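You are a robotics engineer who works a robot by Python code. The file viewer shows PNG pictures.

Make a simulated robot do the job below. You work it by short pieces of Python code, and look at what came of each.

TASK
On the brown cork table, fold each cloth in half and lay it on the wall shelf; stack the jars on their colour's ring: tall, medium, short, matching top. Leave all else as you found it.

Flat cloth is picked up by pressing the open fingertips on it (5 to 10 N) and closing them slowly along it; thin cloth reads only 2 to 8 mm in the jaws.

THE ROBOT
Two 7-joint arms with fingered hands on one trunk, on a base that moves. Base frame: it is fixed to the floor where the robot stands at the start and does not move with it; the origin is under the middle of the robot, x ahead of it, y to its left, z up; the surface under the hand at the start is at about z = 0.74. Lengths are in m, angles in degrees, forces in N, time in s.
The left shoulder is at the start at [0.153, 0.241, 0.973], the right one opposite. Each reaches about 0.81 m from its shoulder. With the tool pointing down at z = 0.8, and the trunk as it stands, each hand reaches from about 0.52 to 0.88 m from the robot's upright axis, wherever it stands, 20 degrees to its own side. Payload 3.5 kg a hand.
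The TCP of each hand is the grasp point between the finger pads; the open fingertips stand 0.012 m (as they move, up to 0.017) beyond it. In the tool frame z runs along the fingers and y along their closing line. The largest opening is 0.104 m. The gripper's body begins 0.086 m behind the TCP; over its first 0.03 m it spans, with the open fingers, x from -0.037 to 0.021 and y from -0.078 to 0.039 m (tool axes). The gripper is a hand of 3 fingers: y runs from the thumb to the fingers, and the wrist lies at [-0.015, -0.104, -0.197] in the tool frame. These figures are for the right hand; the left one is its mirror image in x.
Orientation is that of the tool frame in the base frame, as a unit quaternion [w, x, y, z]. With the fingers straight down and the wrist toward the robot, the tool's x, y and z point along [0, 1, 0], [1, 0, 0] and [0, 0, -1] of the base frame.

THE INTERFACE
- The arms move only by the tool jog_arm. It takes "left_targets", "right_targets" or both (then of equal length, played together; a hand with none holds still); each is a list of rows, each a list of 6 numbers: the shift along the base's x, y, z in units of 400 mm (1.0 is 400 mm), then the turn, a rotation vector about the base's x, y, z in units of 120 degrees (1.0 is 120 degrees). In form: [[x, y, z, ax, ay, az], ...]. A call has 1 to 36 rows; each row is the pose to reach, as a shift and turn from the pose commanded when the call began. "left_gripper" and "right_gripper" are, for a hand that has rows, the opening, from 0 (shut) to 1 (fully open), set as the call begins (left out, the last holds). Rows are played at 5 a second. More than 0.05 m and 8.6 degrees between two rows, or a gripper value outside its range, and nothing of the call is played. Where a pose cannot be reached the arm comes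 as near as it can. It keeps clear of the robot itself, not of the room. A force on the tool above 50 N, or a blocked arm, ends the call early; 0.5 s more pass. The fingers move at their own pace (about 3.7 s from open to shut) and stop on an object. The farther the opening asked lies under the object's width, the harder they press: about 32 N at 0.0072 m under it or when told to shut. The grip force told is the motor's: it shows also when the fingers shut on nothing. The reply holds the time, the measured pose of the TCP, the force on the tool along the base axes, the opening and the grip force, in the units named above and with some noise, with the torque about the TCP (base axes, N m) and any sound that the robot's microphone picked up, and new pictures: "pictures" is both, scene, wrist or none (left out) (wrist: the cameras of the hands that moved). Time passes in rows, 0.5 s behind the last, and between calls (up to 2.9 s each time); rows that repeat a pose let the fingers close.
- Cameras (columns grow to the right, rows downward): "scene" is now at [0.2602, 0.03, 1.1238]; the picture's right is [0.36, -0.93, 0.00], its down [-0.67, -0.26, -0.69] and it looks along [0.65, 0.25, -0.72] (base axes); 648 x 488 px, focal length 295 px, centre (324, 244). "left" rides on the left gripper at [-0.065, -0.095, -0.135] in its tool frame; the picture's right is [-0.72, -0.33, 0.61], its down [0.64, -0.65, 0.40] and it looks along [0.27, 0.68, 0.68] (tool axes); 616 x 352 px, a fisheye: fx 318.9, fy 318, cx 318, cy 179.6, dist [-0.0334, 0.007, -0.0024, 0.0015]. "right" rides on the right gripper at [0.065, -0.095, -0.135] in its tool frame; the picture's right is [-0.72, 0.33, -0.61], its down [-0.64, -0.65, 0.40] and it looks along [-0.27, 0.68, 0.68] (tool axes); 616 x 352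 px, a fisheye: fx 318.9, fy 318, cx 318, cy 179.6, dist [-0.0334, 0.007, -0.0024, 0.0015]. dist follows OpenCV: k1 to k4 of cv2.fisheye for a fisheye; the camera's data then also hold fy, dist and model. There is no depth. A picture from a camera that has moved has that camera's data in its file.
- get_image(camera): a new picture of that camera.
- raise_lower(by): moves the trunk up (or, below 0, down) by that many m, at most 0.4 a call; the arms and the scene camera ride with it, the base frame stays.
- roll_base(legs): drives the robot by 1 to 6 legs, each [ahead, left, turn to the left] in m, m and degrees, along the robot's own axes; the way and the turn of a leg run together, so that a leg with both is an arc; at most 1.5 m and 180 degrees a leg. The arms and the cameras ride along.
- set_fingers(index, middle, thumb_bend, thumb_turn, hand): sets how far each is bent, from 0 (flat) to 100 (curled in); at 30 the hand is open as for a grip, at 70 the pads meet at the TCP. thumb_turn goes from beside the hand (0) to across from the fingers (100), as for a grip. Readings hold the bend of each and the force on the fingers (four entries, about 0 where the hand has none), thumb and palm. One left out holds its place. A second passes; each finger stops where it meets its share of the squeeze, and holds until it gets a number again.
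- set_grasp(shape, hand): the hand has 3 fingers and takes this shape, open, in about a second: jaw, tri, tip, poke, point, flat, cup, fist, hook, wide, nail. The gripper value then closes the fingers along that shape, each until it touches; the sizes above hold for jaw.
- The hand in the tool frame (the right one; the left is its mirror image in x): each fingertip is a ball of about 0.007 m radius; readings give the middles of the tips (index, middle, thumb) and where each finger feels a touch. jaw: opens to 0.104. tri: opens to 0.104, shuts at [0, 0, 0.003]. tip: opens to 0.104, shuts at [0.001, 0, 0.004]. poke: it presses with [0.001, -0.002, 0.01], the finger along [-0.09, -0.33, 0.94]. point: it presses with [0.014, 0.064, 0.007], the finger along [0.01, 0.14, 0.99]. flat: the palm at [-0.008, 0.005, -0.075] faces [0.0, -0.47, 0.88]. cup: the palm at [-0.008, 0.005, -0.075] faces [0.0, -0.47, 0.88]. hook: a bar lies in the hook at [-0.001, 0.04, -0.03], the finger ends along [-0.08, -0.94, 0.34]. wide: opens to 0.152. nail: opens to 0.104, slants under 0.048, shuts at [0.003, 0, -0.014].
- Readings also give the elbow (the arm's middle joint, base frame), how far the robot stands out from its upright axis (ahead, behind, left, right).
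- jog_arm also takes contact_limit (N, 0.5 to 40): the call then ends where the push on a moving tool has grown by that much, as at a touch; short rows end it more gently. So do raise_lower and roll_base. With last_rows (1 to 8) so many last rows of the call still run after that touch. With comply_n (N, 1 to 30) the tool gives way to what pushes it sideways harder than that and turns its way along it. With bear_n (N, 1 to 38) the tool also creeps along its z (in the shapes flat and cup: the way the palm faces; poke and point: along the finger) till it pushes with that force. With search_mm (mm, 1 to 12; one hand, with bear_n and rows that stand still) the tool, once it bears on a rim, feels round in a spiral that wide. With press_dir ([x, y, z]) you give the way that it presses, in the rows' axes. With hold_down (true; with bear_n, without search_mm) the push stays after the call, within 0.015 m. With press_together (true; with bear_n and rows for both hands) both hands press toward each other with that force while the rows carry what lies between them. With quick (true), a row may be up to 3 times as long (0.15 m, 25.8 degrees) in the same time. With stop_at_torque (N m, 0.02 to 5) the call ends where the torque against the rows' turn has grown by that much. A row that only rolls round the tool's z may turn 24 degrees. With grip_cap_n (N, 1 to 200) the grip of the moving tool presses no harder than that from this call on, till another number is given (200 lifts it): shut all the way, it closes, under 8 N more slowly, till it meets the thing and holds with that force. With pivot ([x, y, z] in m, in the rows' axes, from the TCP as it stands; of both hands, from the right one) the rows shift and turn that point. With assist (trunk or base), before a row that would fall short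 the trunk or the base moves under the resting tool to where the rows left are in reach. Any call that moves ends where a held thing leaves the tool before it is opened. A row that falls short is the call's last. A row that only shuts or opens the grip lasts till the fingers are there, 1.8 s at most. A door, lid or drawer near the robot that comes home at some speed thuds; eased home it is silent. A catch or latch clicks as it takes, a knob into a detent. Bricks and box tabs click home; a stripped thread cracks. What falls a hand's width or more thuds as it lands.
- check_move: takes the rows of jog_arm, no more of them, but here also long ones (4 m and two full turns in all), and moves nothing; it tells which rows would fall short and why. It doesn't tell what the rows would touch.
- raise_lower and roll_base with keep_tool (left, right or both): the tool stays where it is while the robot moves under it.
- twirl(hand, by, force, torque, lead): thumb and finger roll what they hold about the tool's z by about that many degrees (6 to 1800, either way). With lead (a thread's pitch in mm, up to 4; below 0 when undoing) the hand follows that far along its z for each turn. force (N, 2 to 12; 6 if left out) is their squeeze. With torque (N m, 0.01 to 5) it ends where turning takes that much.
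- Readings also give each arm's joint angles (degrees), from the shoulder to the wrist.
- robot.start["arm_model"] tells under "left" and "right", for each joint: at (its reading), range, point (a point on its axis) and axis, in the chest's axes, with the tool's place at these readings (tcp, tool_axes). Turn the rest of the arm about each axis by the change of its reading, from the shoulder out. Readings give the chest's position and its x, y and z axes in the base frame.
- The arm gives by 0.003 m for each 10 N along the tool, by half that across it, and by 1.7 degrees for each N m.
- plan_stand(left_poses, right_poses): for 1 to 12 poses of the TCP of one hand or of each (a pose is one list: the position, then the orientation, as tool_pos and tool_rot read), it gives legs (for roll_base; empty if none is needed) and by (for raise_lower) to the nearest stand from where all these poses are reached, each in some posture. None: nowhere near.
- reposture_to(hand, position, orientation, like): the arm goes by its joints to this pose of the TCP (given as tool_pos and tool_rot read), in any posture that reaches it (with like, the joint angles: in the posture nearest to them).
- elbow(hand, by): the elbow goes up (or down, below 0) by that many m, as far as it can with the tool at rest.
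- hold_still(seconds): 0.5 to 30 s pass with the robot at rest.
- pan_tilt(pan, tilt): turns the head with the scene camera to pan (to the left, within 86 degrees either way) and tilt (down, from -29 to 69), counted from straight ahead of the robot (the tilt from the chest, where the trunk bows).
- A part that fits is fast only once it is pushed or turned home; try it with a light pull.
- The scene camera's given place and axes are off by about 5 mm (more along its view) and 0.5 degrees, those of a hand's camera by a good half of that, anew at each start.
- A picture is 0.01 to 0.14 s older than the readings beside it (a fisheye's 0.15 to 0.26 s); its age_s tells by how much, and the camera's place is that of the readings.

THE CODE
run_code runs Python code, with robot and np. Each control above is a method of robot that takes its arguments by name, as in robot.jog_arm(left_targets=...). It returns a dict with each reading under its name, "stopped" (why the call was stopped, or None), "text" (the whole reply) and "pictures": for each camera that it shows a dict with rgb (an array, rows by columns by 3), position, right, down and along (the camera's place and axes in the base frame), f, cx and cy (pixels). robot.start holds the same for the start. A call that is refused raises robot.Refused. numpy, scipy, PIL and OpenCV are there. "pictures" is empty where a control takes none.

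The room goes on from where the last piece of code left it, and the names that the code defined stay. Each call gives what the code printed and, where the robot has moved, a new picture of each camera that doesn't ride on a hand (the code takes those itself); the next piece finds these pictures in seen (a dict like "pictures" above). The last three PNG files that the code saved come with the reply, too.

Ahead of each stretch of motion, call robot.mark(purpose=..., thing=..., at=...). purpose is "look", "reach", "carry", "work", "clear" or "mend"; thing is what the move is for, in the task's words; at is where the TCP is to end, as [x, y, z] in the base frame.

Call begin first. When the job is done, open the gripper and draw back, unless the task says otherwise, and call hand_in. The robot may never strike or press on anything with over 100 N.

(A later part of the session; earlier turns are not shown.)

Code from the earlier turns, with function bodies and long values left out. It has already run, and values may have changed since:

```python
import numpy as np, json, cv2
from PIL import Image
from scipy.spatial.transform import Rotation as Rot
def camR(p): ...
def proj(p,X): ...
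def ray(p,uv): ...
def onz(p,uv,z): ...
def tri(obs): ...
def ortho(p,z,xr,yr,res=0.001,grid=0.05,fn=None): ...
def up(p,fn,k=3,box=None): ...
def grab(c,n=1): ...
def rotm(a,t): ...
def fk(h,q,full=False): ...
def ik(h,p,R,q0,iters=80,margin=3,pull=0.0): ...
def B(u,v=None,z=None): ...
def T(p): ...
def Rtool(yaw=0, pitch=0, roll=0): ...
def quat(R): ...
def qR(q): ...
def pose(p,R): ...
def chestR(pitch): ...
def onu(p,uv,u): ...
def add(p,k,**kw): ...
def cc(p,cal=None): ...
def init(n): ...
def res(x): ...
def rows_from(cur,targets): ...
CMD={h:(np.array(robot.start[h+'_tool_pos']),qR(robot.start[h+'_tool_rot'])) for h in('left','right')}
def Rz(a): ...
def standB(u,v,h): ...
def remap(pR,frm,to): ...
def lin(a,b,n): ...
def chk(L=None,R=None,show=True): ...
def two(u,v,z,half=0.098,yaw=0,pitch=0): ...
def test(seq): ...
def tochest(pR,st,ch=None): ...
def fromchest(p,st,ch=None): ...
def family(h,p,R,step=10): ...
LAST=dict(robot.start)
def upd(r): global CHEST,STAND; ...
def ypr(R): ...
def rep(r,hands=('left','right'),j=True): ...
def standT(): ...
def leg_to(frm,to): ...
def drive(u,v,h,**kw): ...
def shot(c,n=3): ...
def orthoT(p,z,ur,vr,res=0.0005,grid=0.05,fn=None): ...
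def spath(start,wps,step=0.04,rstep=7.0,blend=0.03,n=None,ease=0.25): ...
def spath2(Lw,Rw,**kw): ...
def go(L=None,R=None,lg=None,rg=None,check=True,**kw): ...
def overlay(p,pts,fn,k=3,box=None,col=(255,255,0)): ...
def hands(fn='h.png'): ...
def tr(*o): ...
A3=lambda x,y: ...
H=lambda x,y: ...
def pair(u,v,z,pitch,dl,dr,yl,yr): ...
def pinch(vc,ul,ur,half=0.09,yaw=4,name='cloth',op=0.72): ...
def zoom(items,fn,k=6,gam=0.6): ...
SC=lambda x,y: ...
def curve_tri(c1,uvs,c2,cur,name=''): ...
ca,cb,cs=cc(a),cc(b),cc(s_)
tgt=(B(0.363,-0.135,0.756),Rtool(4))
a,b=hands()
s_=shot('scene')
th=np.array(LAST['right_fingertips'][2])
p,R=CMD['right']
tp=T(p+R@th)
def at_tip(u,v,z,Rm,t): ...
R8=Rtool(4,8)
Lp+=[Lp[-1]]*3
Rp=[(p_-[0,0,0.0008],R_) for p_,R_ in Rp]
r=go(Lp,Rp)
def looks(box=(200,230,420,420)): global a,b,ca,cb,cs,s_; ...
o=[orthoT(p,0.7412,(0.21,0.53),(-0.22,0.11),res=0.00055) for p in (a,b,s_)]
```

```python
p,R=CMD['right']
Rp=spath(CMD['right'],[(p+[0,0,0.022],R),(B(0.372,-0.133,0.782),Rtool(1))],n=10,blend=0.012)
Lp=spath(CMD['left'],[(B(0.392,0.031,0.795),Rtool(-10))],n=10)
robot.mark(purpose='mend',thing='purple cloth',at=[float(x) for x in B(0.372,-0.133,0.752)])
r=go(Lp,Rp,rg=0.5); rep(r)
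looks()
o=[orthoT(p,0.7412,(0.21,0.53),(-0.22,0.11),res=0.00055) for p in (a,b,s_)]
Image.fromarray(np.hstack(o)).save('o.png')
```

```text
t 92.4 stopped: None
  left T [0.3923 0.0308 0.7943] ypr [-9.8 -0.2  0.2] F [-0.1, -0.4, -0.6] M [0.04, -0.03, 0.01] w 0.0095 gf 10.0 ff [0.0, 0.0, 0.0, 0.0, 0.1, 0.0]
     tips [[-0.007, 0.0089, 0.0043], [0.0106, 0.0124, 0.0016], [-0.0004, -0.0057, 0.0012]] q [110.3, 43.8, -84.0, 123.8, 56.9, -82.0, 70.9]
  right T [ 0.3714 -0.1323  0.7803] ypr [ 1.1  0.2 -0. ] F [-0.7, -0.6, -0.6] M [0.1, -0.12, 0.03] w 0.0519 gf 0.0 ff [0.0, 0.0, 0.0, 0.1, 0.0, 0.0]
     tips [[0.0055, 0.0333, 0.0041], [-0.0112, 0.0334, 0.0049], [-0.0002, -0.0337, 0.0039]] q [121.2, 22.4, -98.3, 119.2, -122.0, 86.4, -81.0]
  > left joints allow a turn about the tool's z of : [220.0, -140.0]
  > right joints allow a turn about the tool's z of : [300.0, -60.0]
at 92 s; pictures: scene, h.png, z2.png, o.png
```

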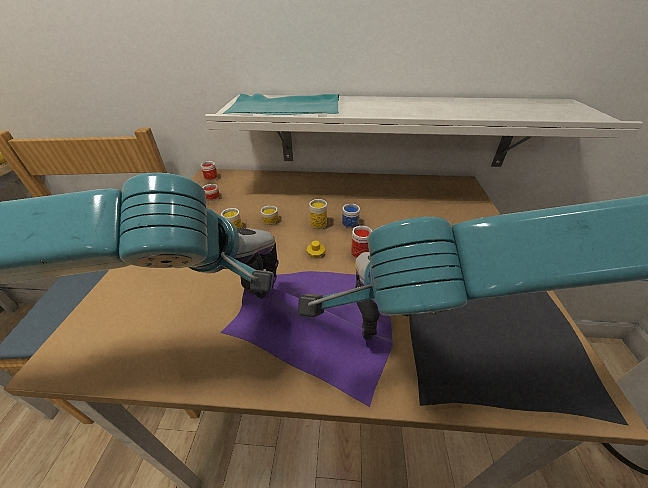

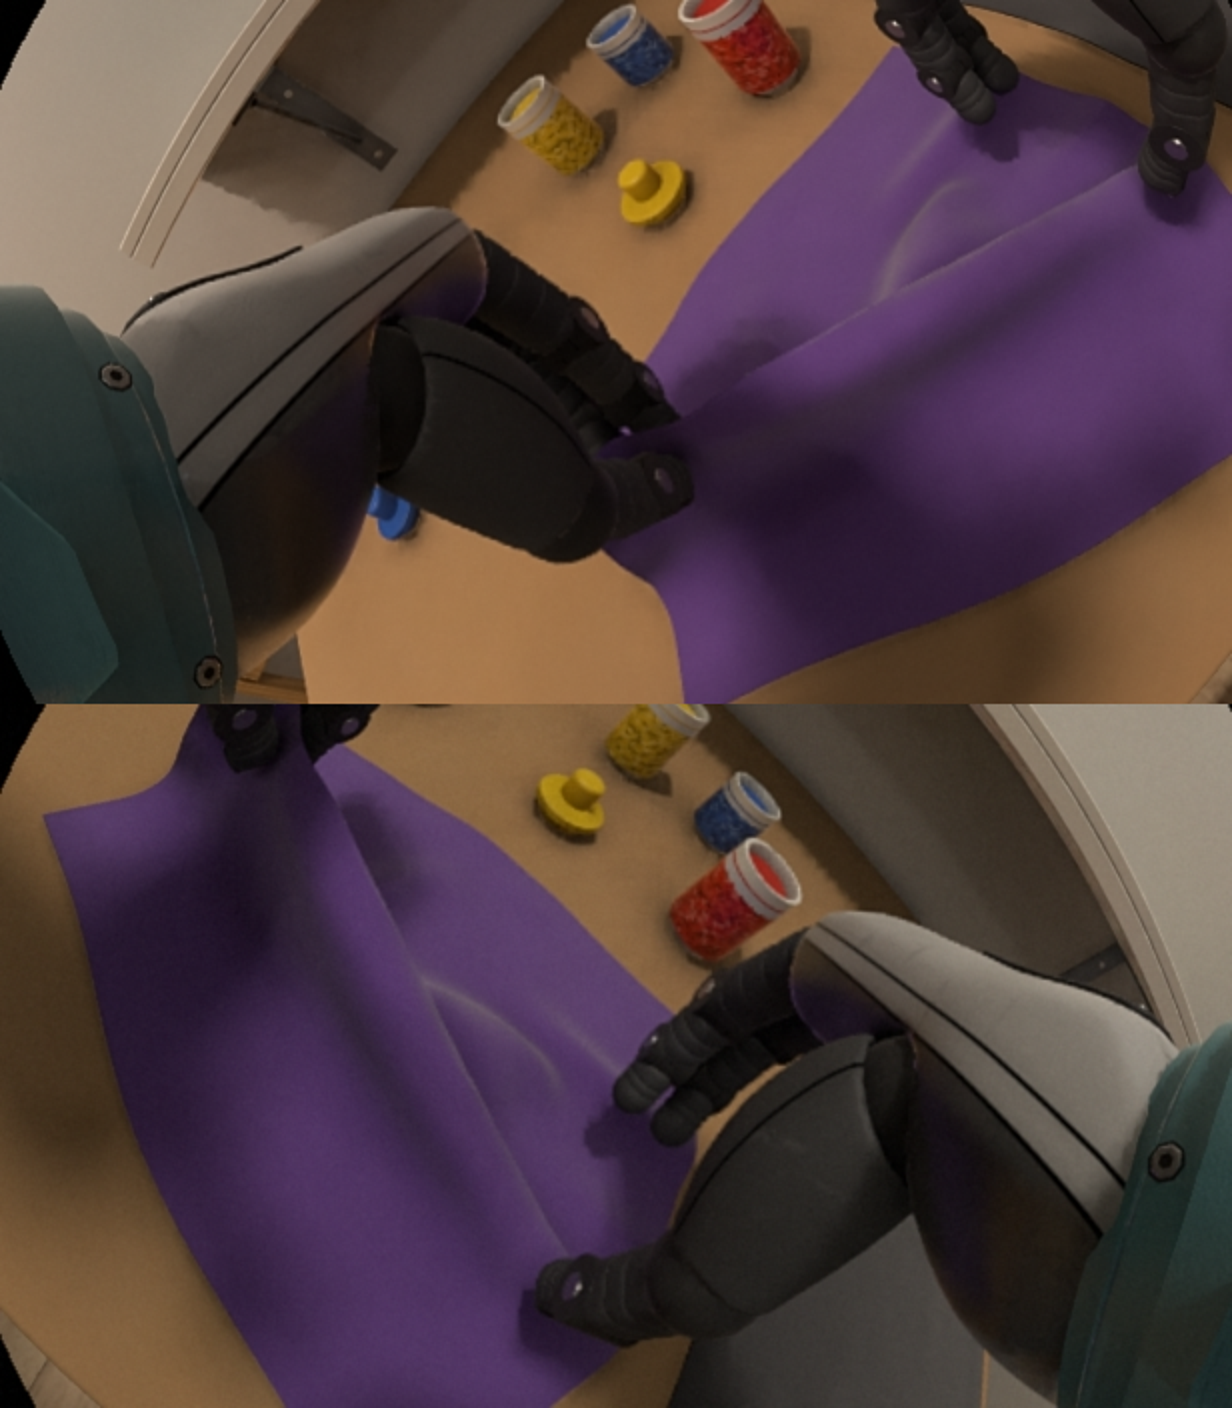

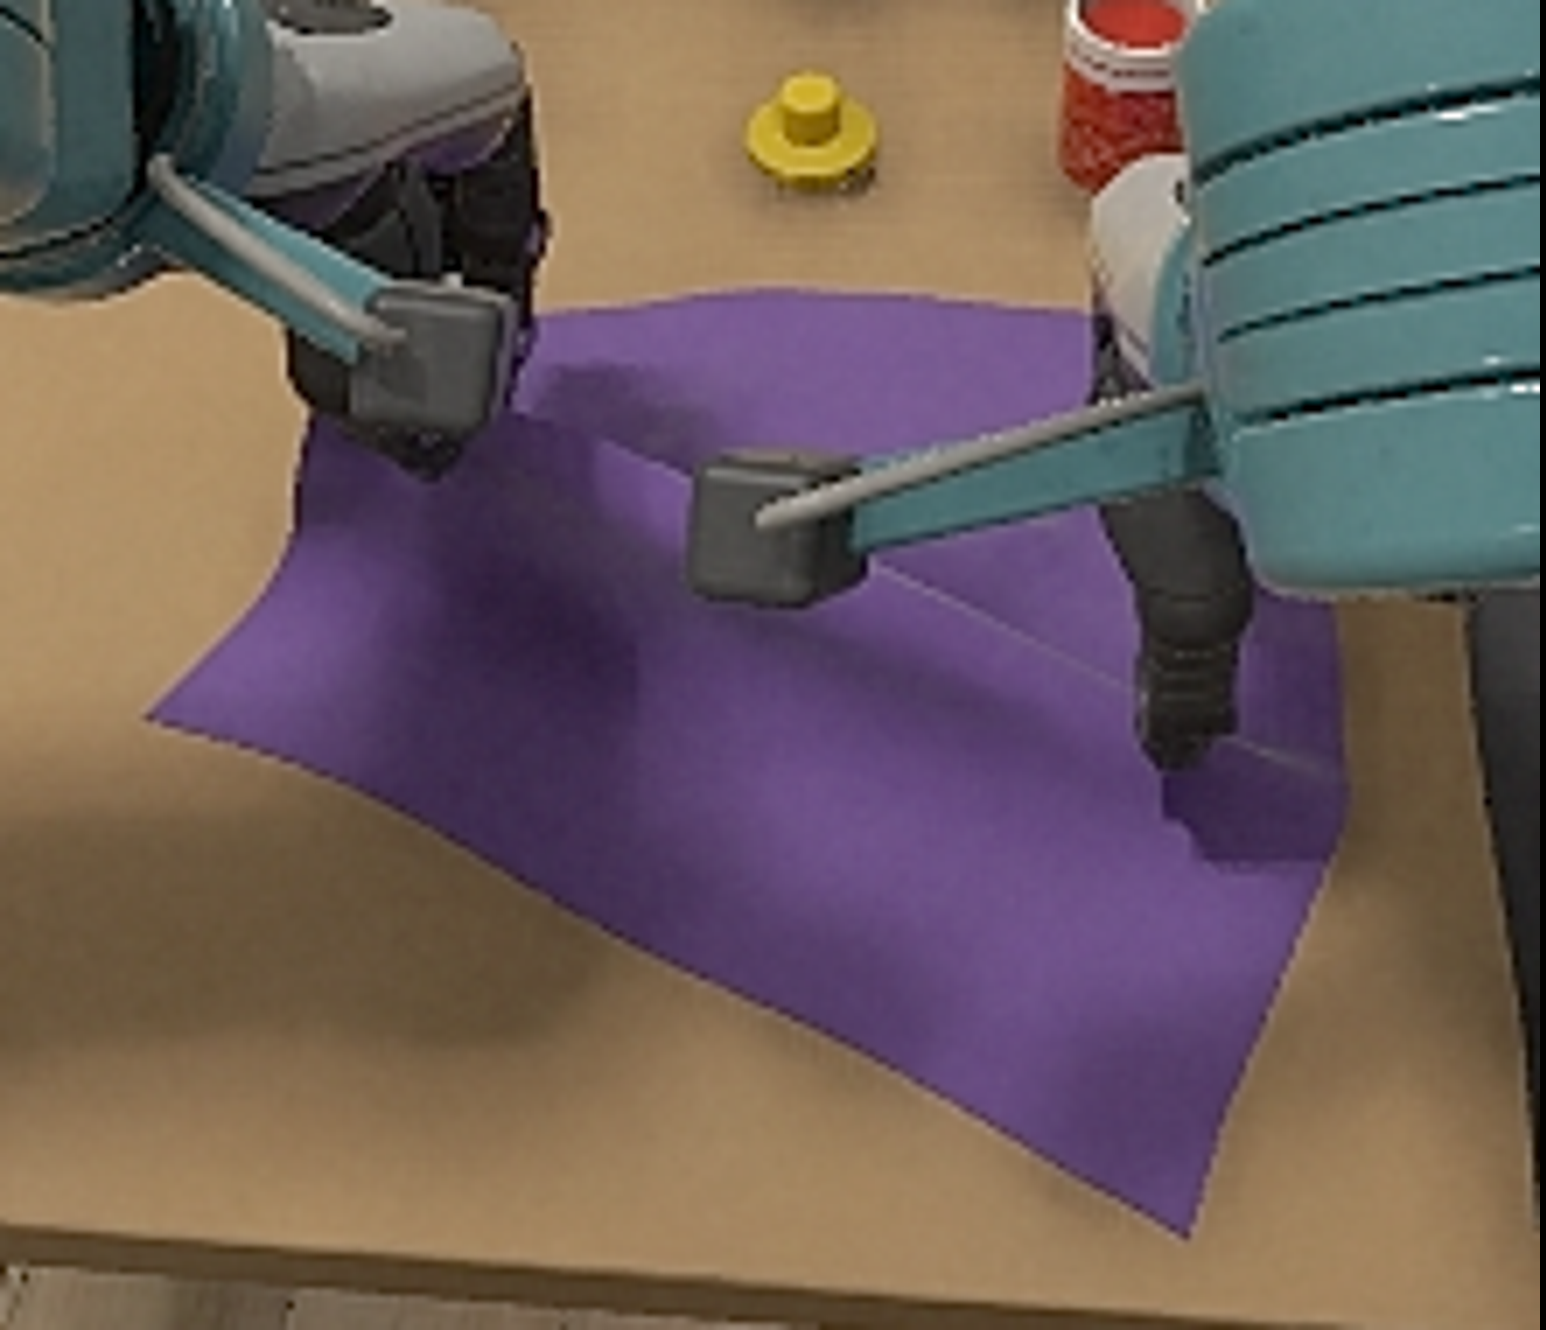

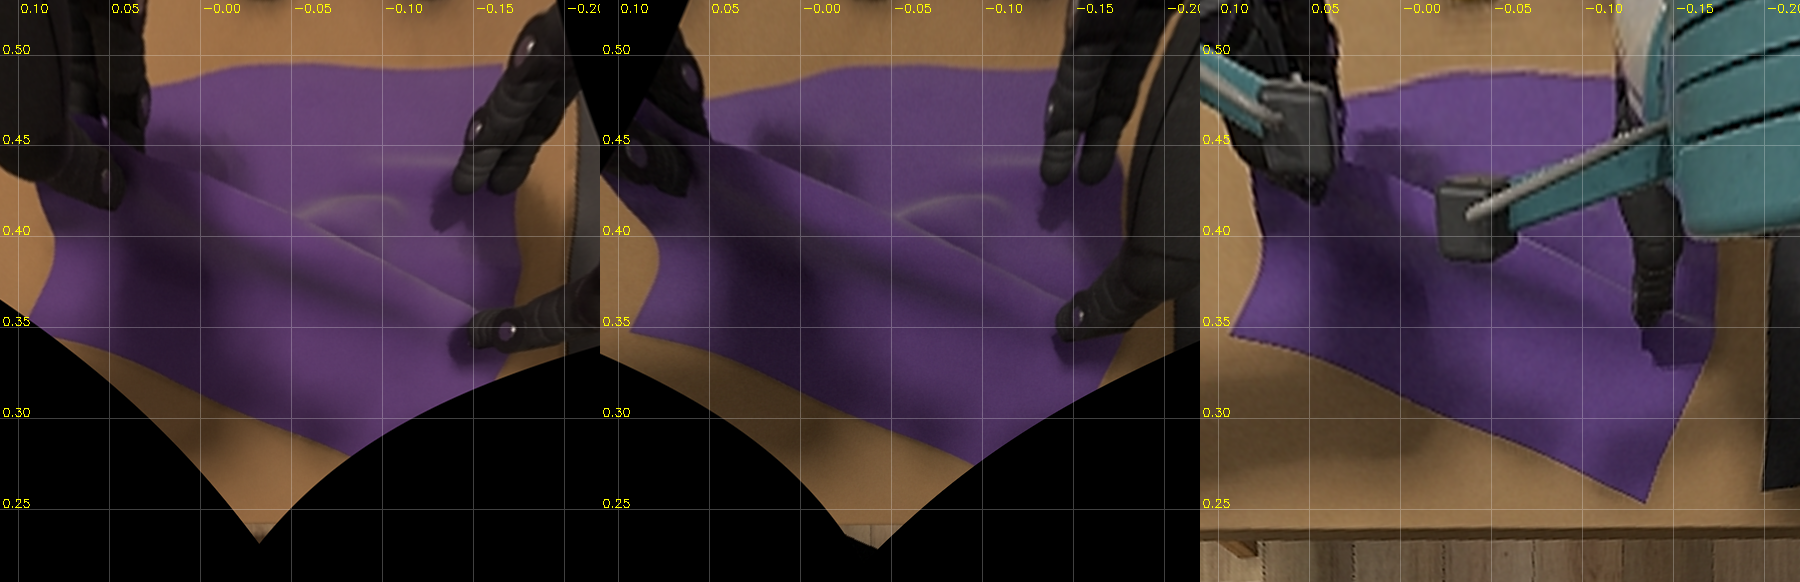

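```python
tgt=(B(0.376,-0.133,0.756),Rtool(1,0.3))
r=go(R=spath(CMD['right'],[tgt],n=4)); rep(r,['right']); M0=np.array(r['right_wrist_torque']); F0=np.array(r['right_ft_force'])
r=go(R=[CMD['right']]*3,bear_n=7); rep(r,['right'])
dM=T(np.array(r['right_wrist_torque'])-M0); dF=T(np.array(r['right_ft_force'])-F0)
print('centre of pressure along u',(-dM[1]-0.011*dF[0])/dF[2],dF)
looks()
```

```text
t 93.6 stopped: None
  right T [ 0.376  -0.1334  0.7562] ypr [ 1.1  0.3 -0. ] F [-0.4, -0.6, 0.4] M [0.08, -0.03, 0.05] w 0.0519 gf 0.0 ff [0.1, 0.0, 0.0, 0.1, 0.0, 0.1]
     tips [[0.0055, 0.0333, 0.0041], [-0.0112, 0.0334, 0.0049], [-0.0002, -0.0337, 0.0039]] q [118.6, 22.3, -100.6, 118.3, -125.7, 84.8, -80.3]
  > right joints allow a turn about the tool's z of : [50.0, -60.0]
t 94.7 stopped: None
  right T [ 0.3766 -0.1327  0.752 ] ypr [1.  0.2 0.1] F [-0.2, -1.5, 10.1] M [-0.03, 0.29, 0.03] w 0.0524 gf 0.1 ff [0.0, 0.1, 0.0, 0.1, 0.1, 0.0]
     tips [[0.0055, 0.0333, 0.0041], [-0.0109, 0.0336, 0.0033], [-0.0007, -0.0342, 0.0027]] q [118.0, 22.1, -100.9, 117.8, -126.2, 84.3, -80.3]
  > left_mean force : [0.1, -0.25, -0.36]
  > right_mean force : [0.0, -0.68, 4.15]
  > right joints allow a turn about the tool's z of : [40.0, -60.0]
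centre of pressure along u -0.034699609433124445 [-0.0124 -0.9219  9.7   ]
at 95 s; pictures: scene, h.png, z2.png
```

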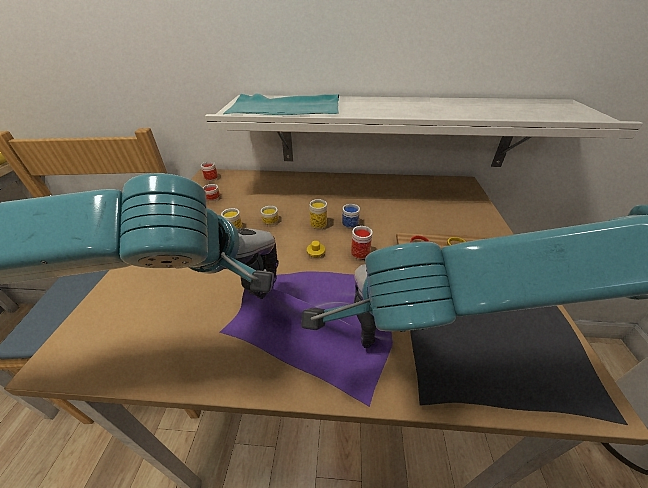

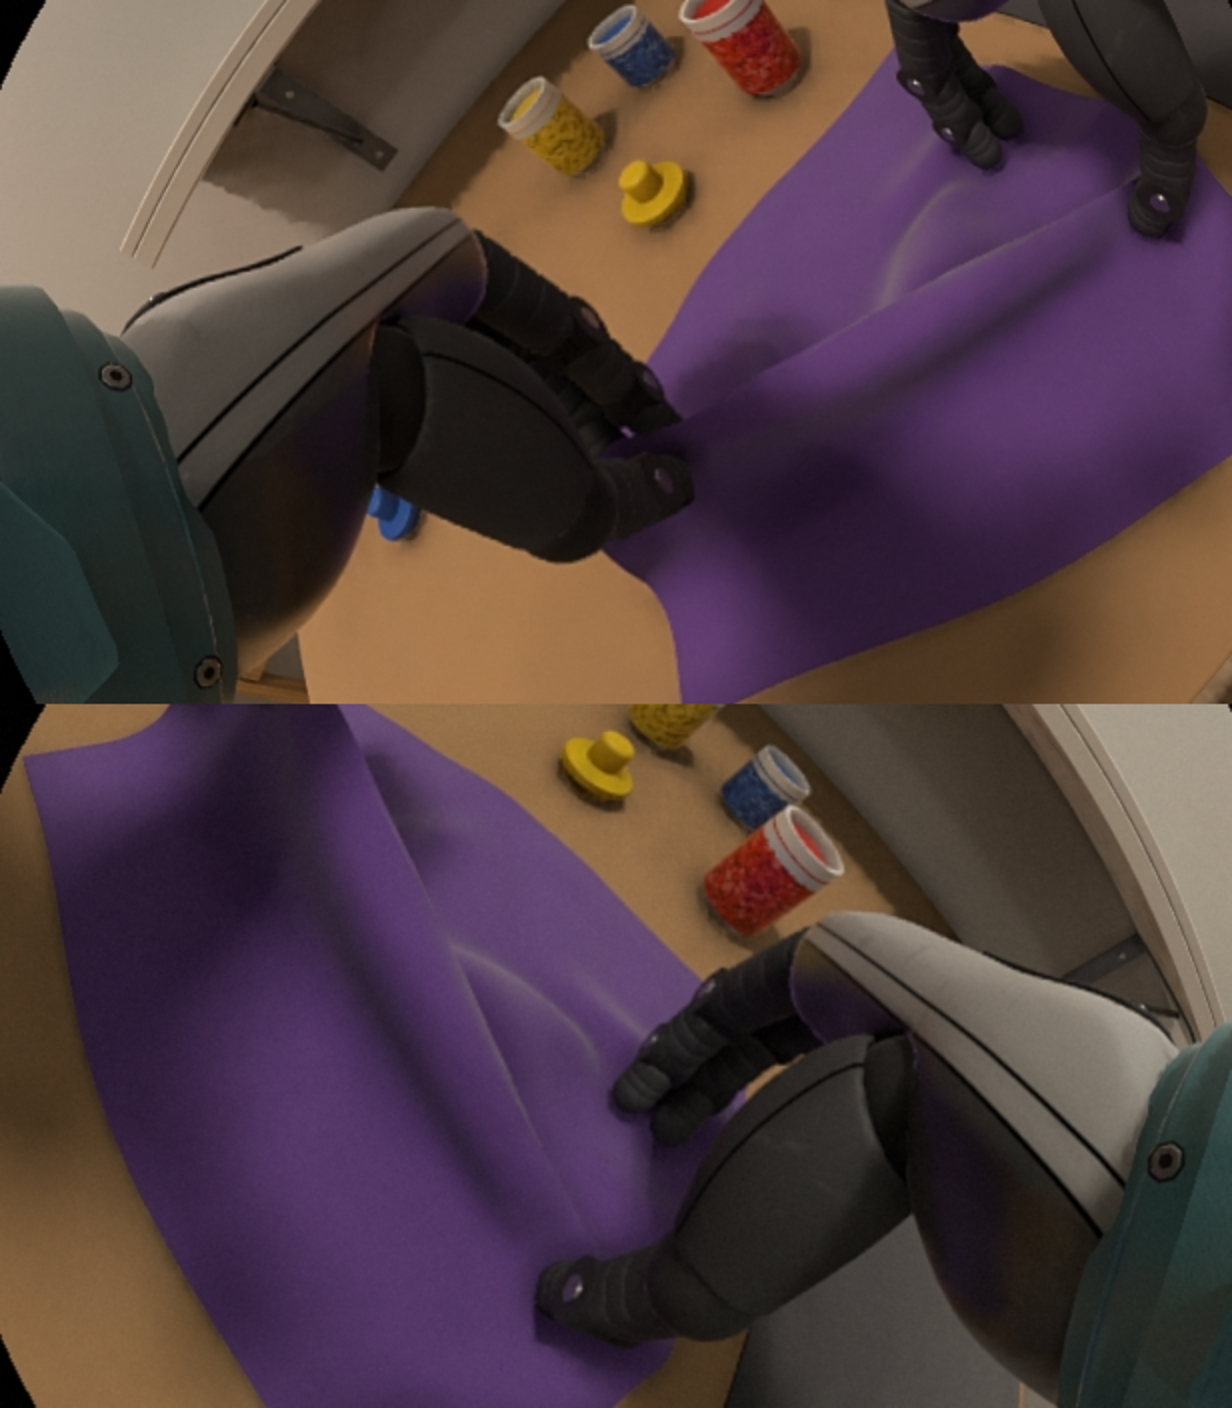

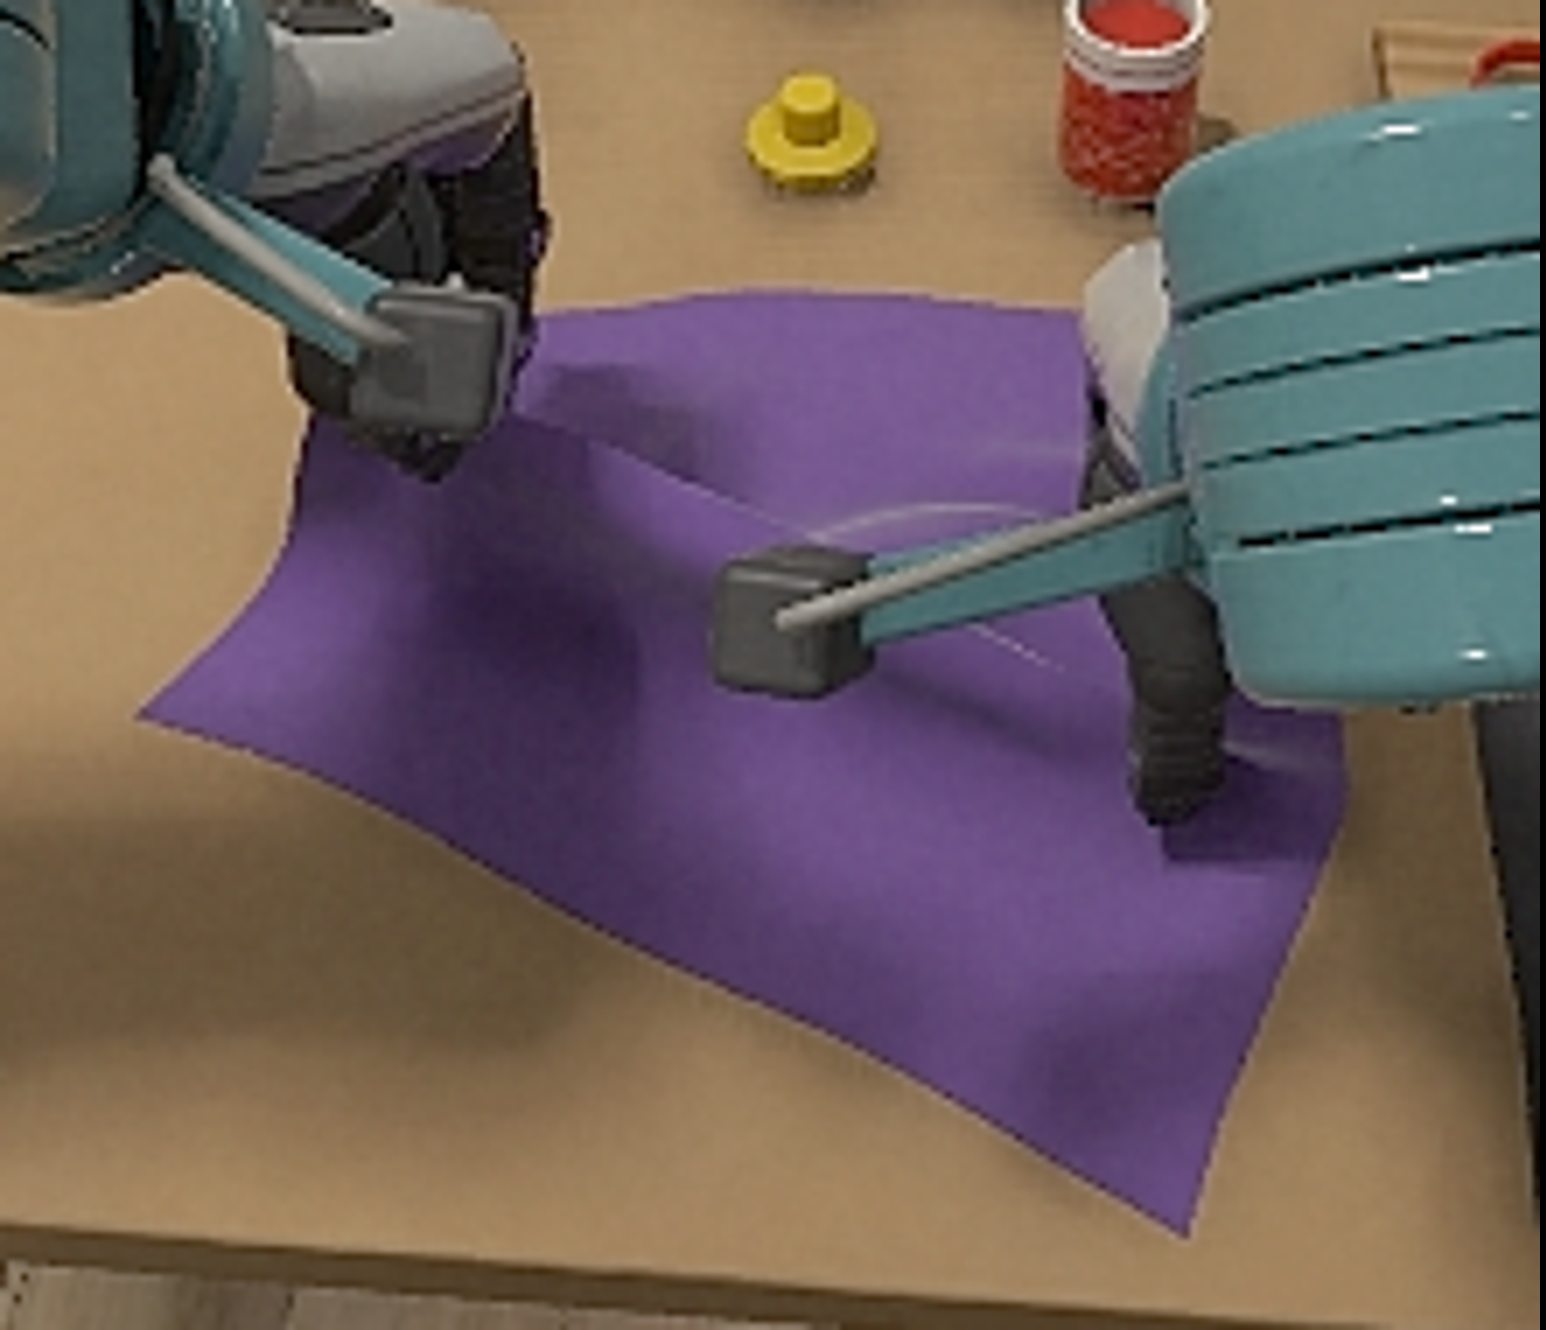

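```python
def tilt(h,dp):
    p,R=CMD[h]; ax=R[:,0]; return (p,Rot.from_rotvec(-np.radians(dp)*ax).as_matrix()@R)
def cop(r,h,F0,M0):
    dM=T(np.array(r[h+'_wrist_torque'])-M0); dF=T(np.array(r[h+'_ft_force'])-F0); return (-dM[1]-0.011*dF[0])/dF[2],dF
t_=tilt('right',-1.0); print(ypr(t_[1]))
r=go(R=[t_]*2,bear_n=7); rep(r,['right']); print(cop(r,'right',F0,M0))
```

```text
[ 0.9904 -0.8191  0.1406]
t 95.6 stopped: None
  right T [ 0.3771 -0.1327  0.752 ] ypr [ 0.9 -0.2  0.1] F [-0.2, -1.2, 5.8] M [0.07, -0.21, 0.01] w 0.0519 gf 0.1 ff [0.0, 0.0, 0.1, 0.1, 0.0, 0.0]
     tips [[0.0055, 0.0333, 0.0041], [-0.0108, 0.0318, 0.004], [-0.0011, -0.0333, 0.0035]] q [118.0, 22.1, -100.7, 117.5, -125.7, 84.3, -80.5]
  > right joints allow a turn about the tool's z of : [50.0, -60.0]
(np.float64(0.03189796934691236), array([ 0.0566, -0.6299,  5.4   ]))
at 96 s; pictures: scene
```

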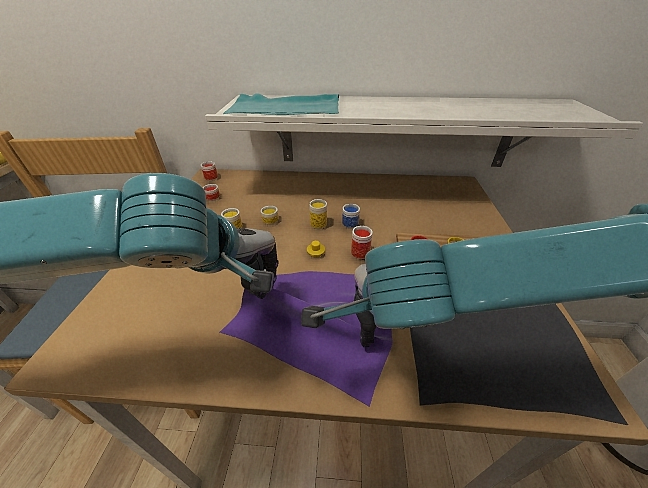

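```python
t_=tilt('right',0.4)
r=go(R=[t_]*11,rg=0.015,bear_n=8,grip_cap_n=15); rep(r,['right']); print(cop(r,'right',F0,M0))
looks()
o=[orthoT(p,0.7412,(0.21,0.53),(-0.22,0.11),res=0.00055) for p in (a,b,s_)]
Image.fromarray(np.hstack(o)).save('o.png')
```

```text
t 98.3 stopped: None
  right T [ 0.3764 -0.1326  0.7512] ypr [ 0.8 -0.3  0.4] F [0.8, -1.6, 9.0] M [0.09, 0.04, 0.04] w 0.0148 gf 15.3 ff [0.0, 0.1, 0.1, 0.0, 0.1, 0.0]
     tips [[0.0047, 0.0037, 0.0041], [-0.0115, 0.0177, 0.002], [0.0012, -0.0099, 0.0012]] q [117.9, 22.2, -100.8, 117.6, -125.9, 84.3, -80.3]
  > left_mean force : [0.14, -0.29, -0.21]
  > right_mean force : [1.24, -0.82, 7.59]
  > right joints allow a turn about the tool's z of : [50.0, -60.0]
(np.float64(-0.00885319043419809), array([ 0.9378, -1.2492,  8.6   ]))
at 99 s; pictures: scene, h.png, z2.png, o.png
```

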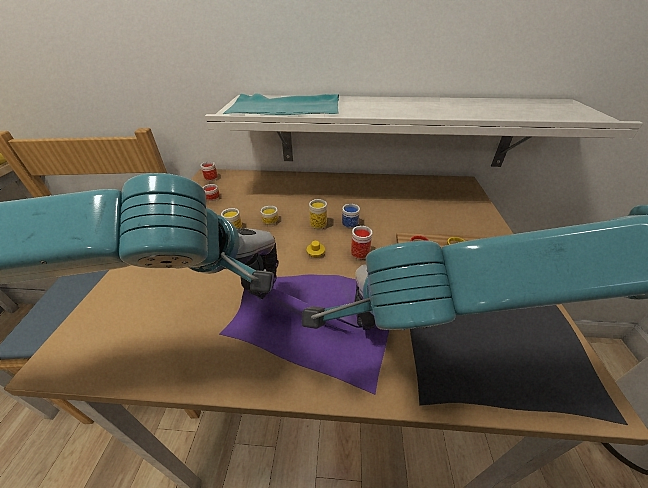

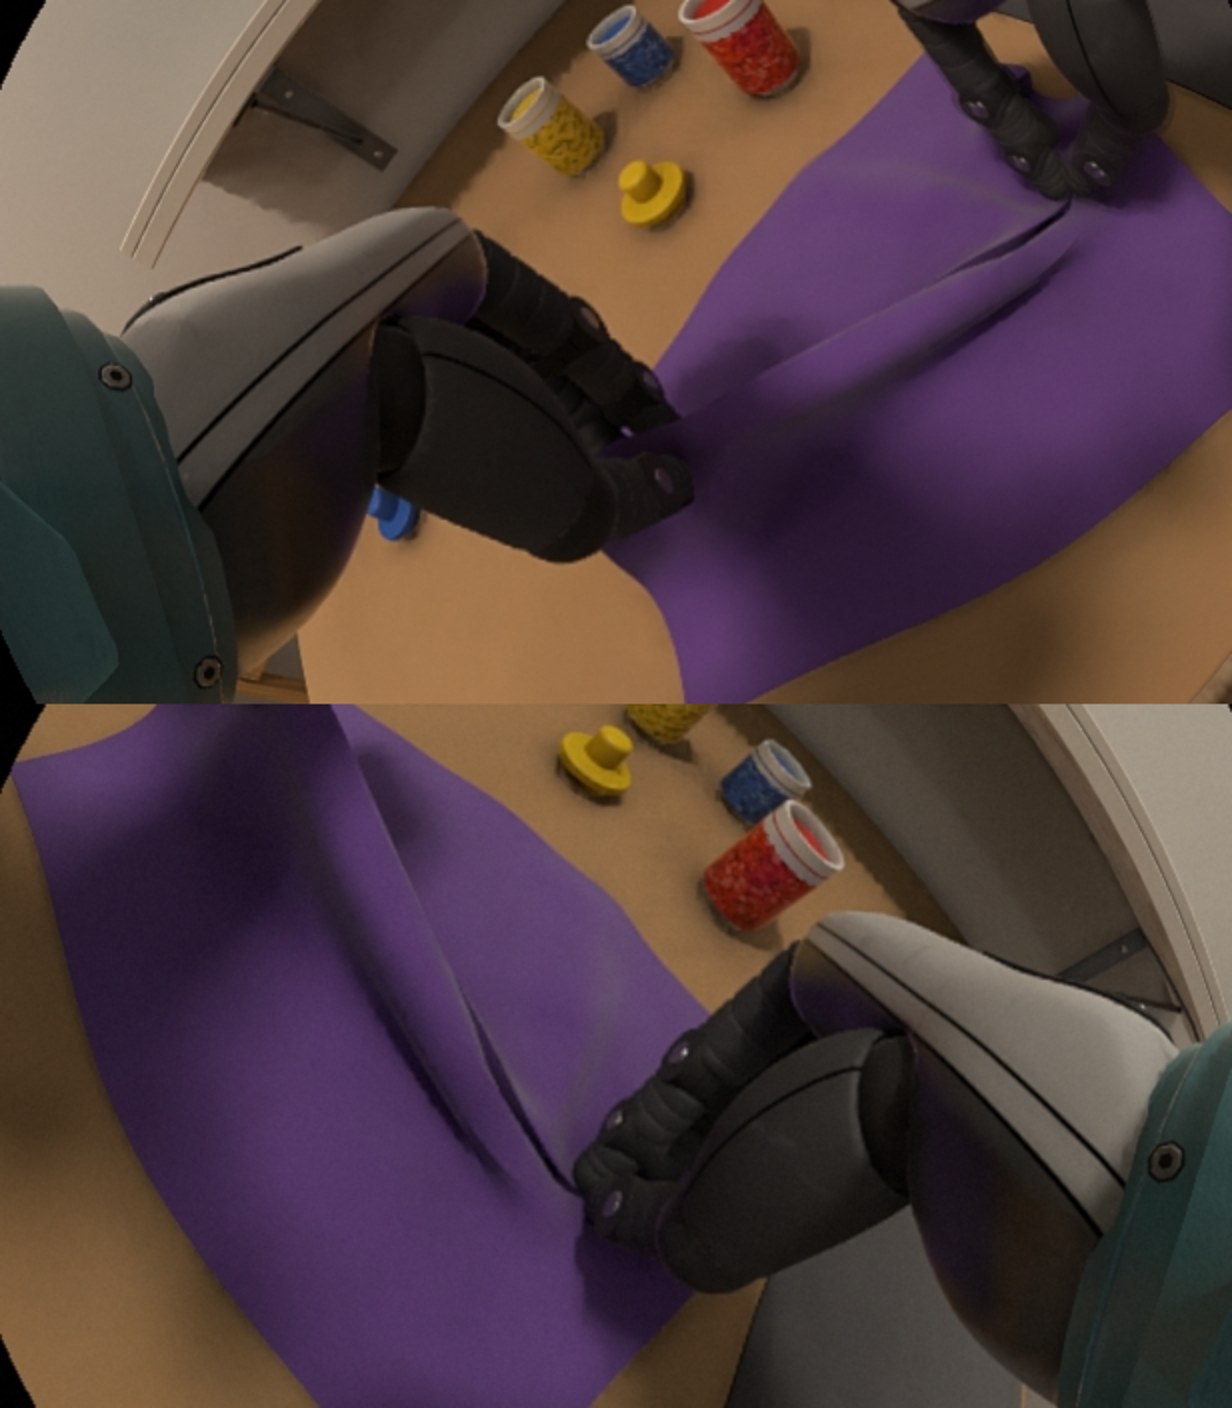

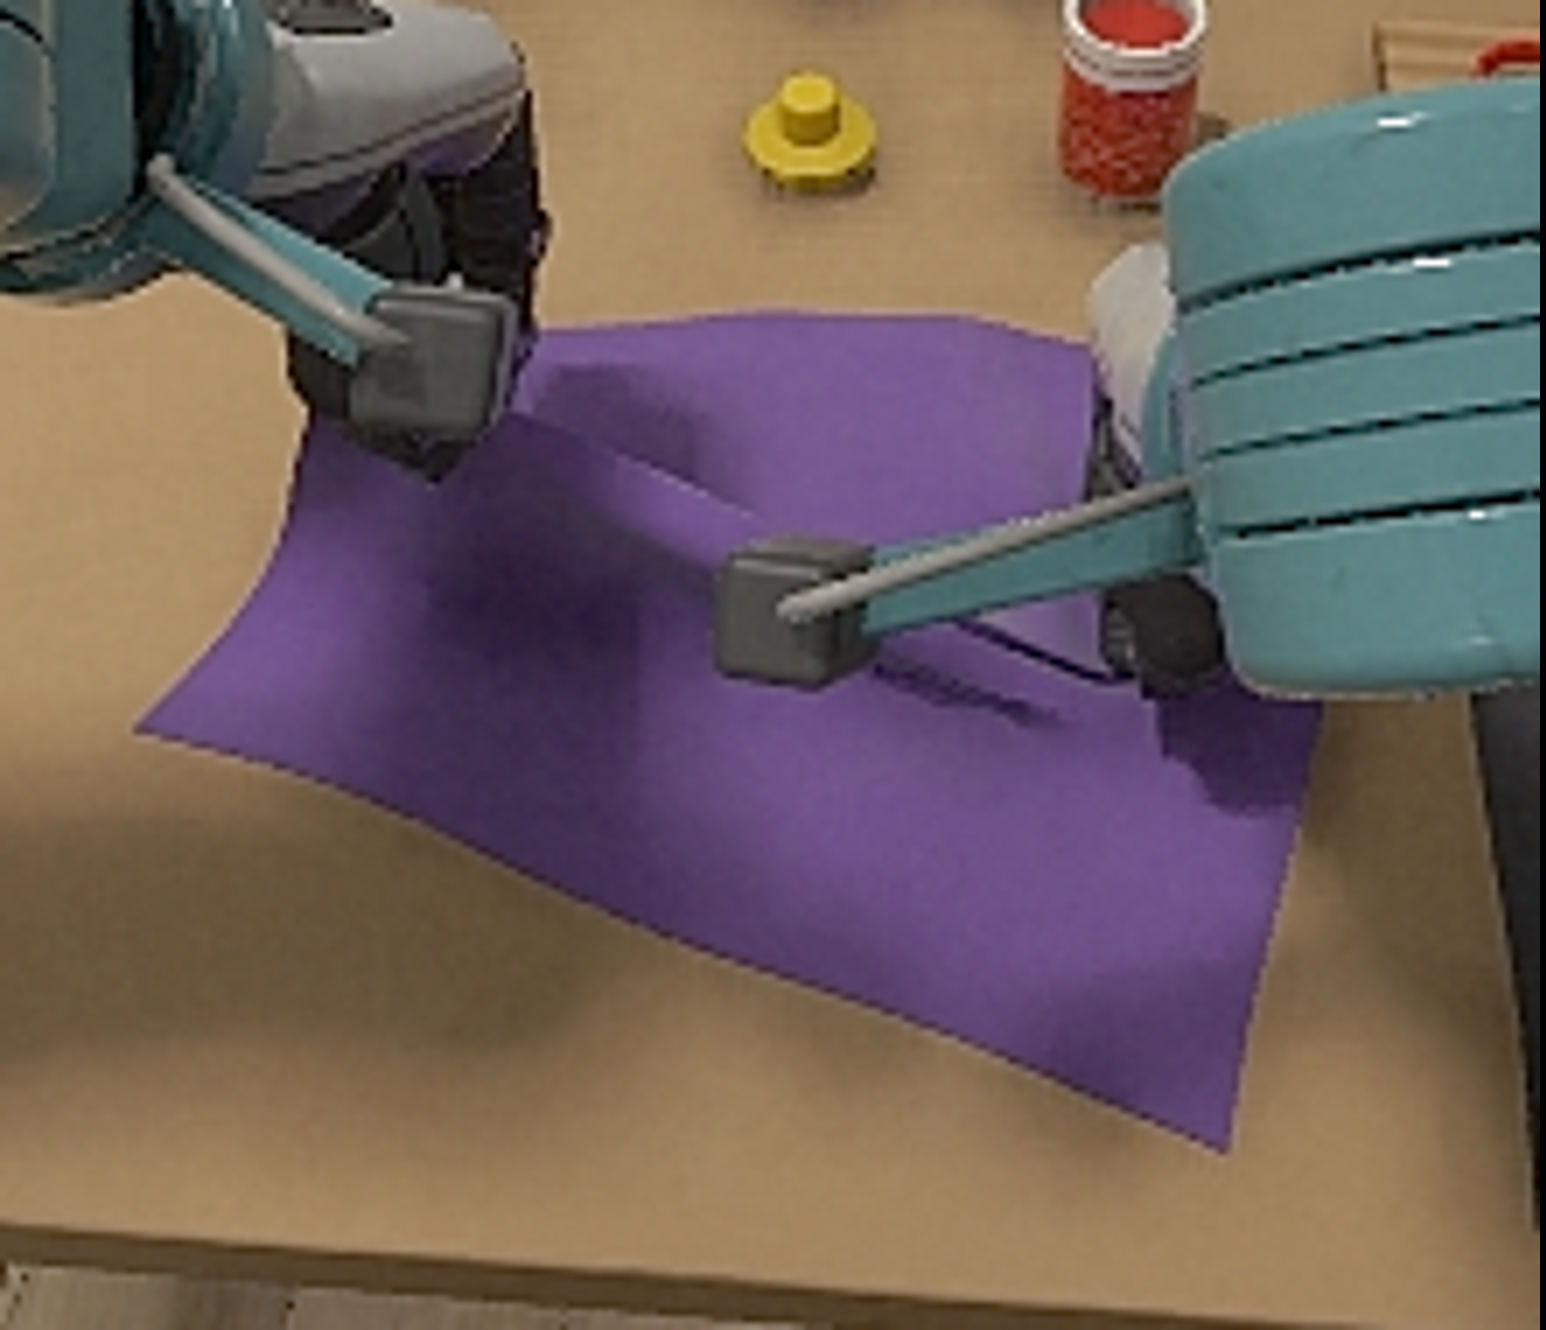

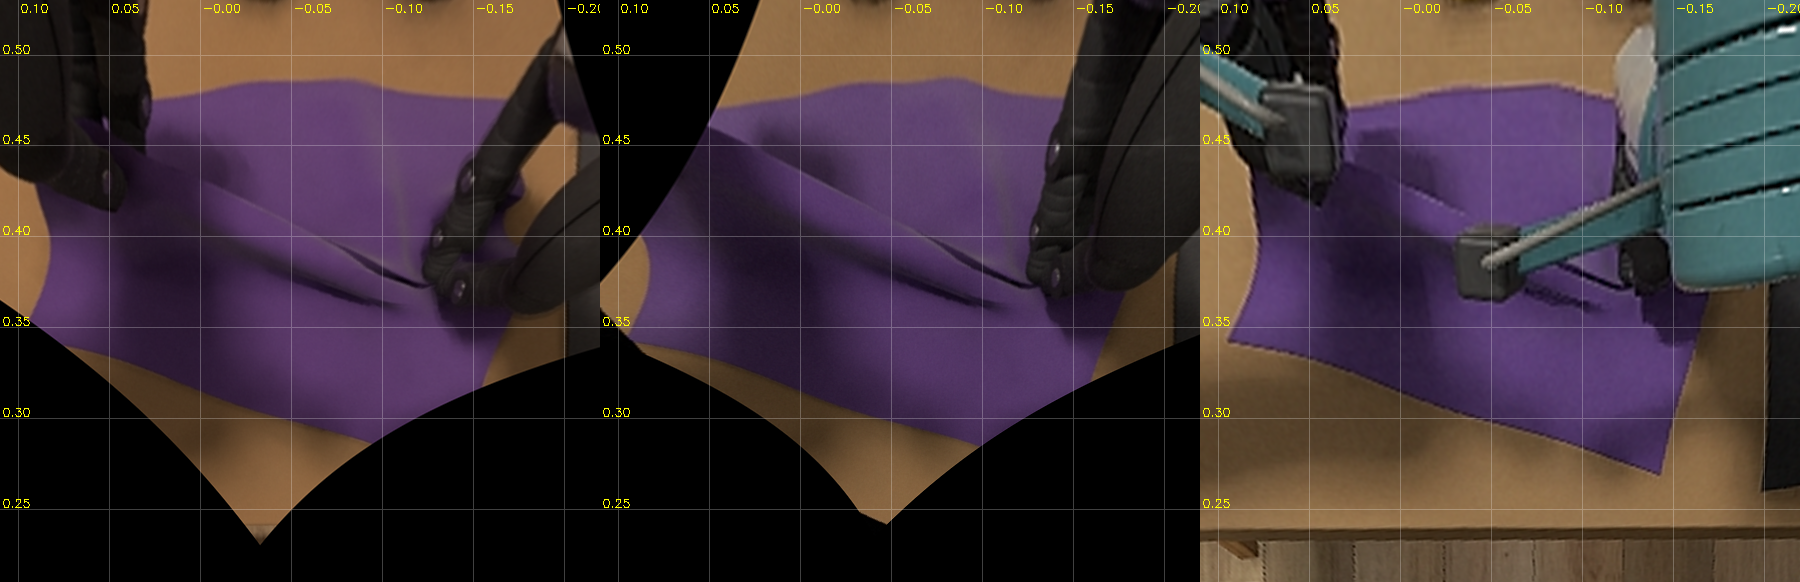

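```python
robot.mark(purpose='work',thing='purple cloth',at=[float(x) for x in B(0.380,-0.134,0.79)])
p,R=CMD['right']
Rp=spath(CMD['right'],[(p+[0,0,0.004],R)],n=3); Rp+=spath(Rp[-1],[(B(0.380,-0.134,0.79),Rtool(1))],step=0.008)
r=go(R=Rp); rep(r)
looks()
```

```text
t 100.5 stopped: stopped in row 7 (right hand): the held thing left the tool; the commanded pose is now the measured one
  left T [0.3919 0.0309 0.7946] ypr [-9.8  0.   0.2] F [0.2, -0.3, -0.3] M [0.04, 0.02, 0.0] w 0.0095 gf 9.9 ff [0.1, 0.0, 0.0, 0.1, 0.1, 0.0]
     tips [[-0.007, 0.0089, 0.0043], [0.0106, 0.0124, 0.0016], [-0.0004, -0.0057, 0.0012]] q [110.3, 43.8, -84.0, 123.9, 56.9, -82.1, 70.9]
  right T [ 0.378  -0.1345  0.7739] ypr [ 0.9 -0.  -0.3] F [-0.2, -0.2, -1.0] M [0.06, -0.08, 0.0] w 0.0 gf 0.0 ff [0.0, 0.0, 0.0, 0.1, 0.1, 0.0]
     tips [[0.0057, -0.0005, 0.003], [-0.0113, 0.0109, 0.0038], [-0.0031, -0.0047, 0.0019]] q [120.4, 22.5, -98.8, 117.7, -122.7, 85.7, -82.0]
  > right joints allow a turn about the tool's z of : [300.0, -60.0]
  > stopped in row 7 (right hand) : the held thing left the tool; the commanded pose is now the measured one
at 101 s; pictures: scene, h.png, z2.png
```

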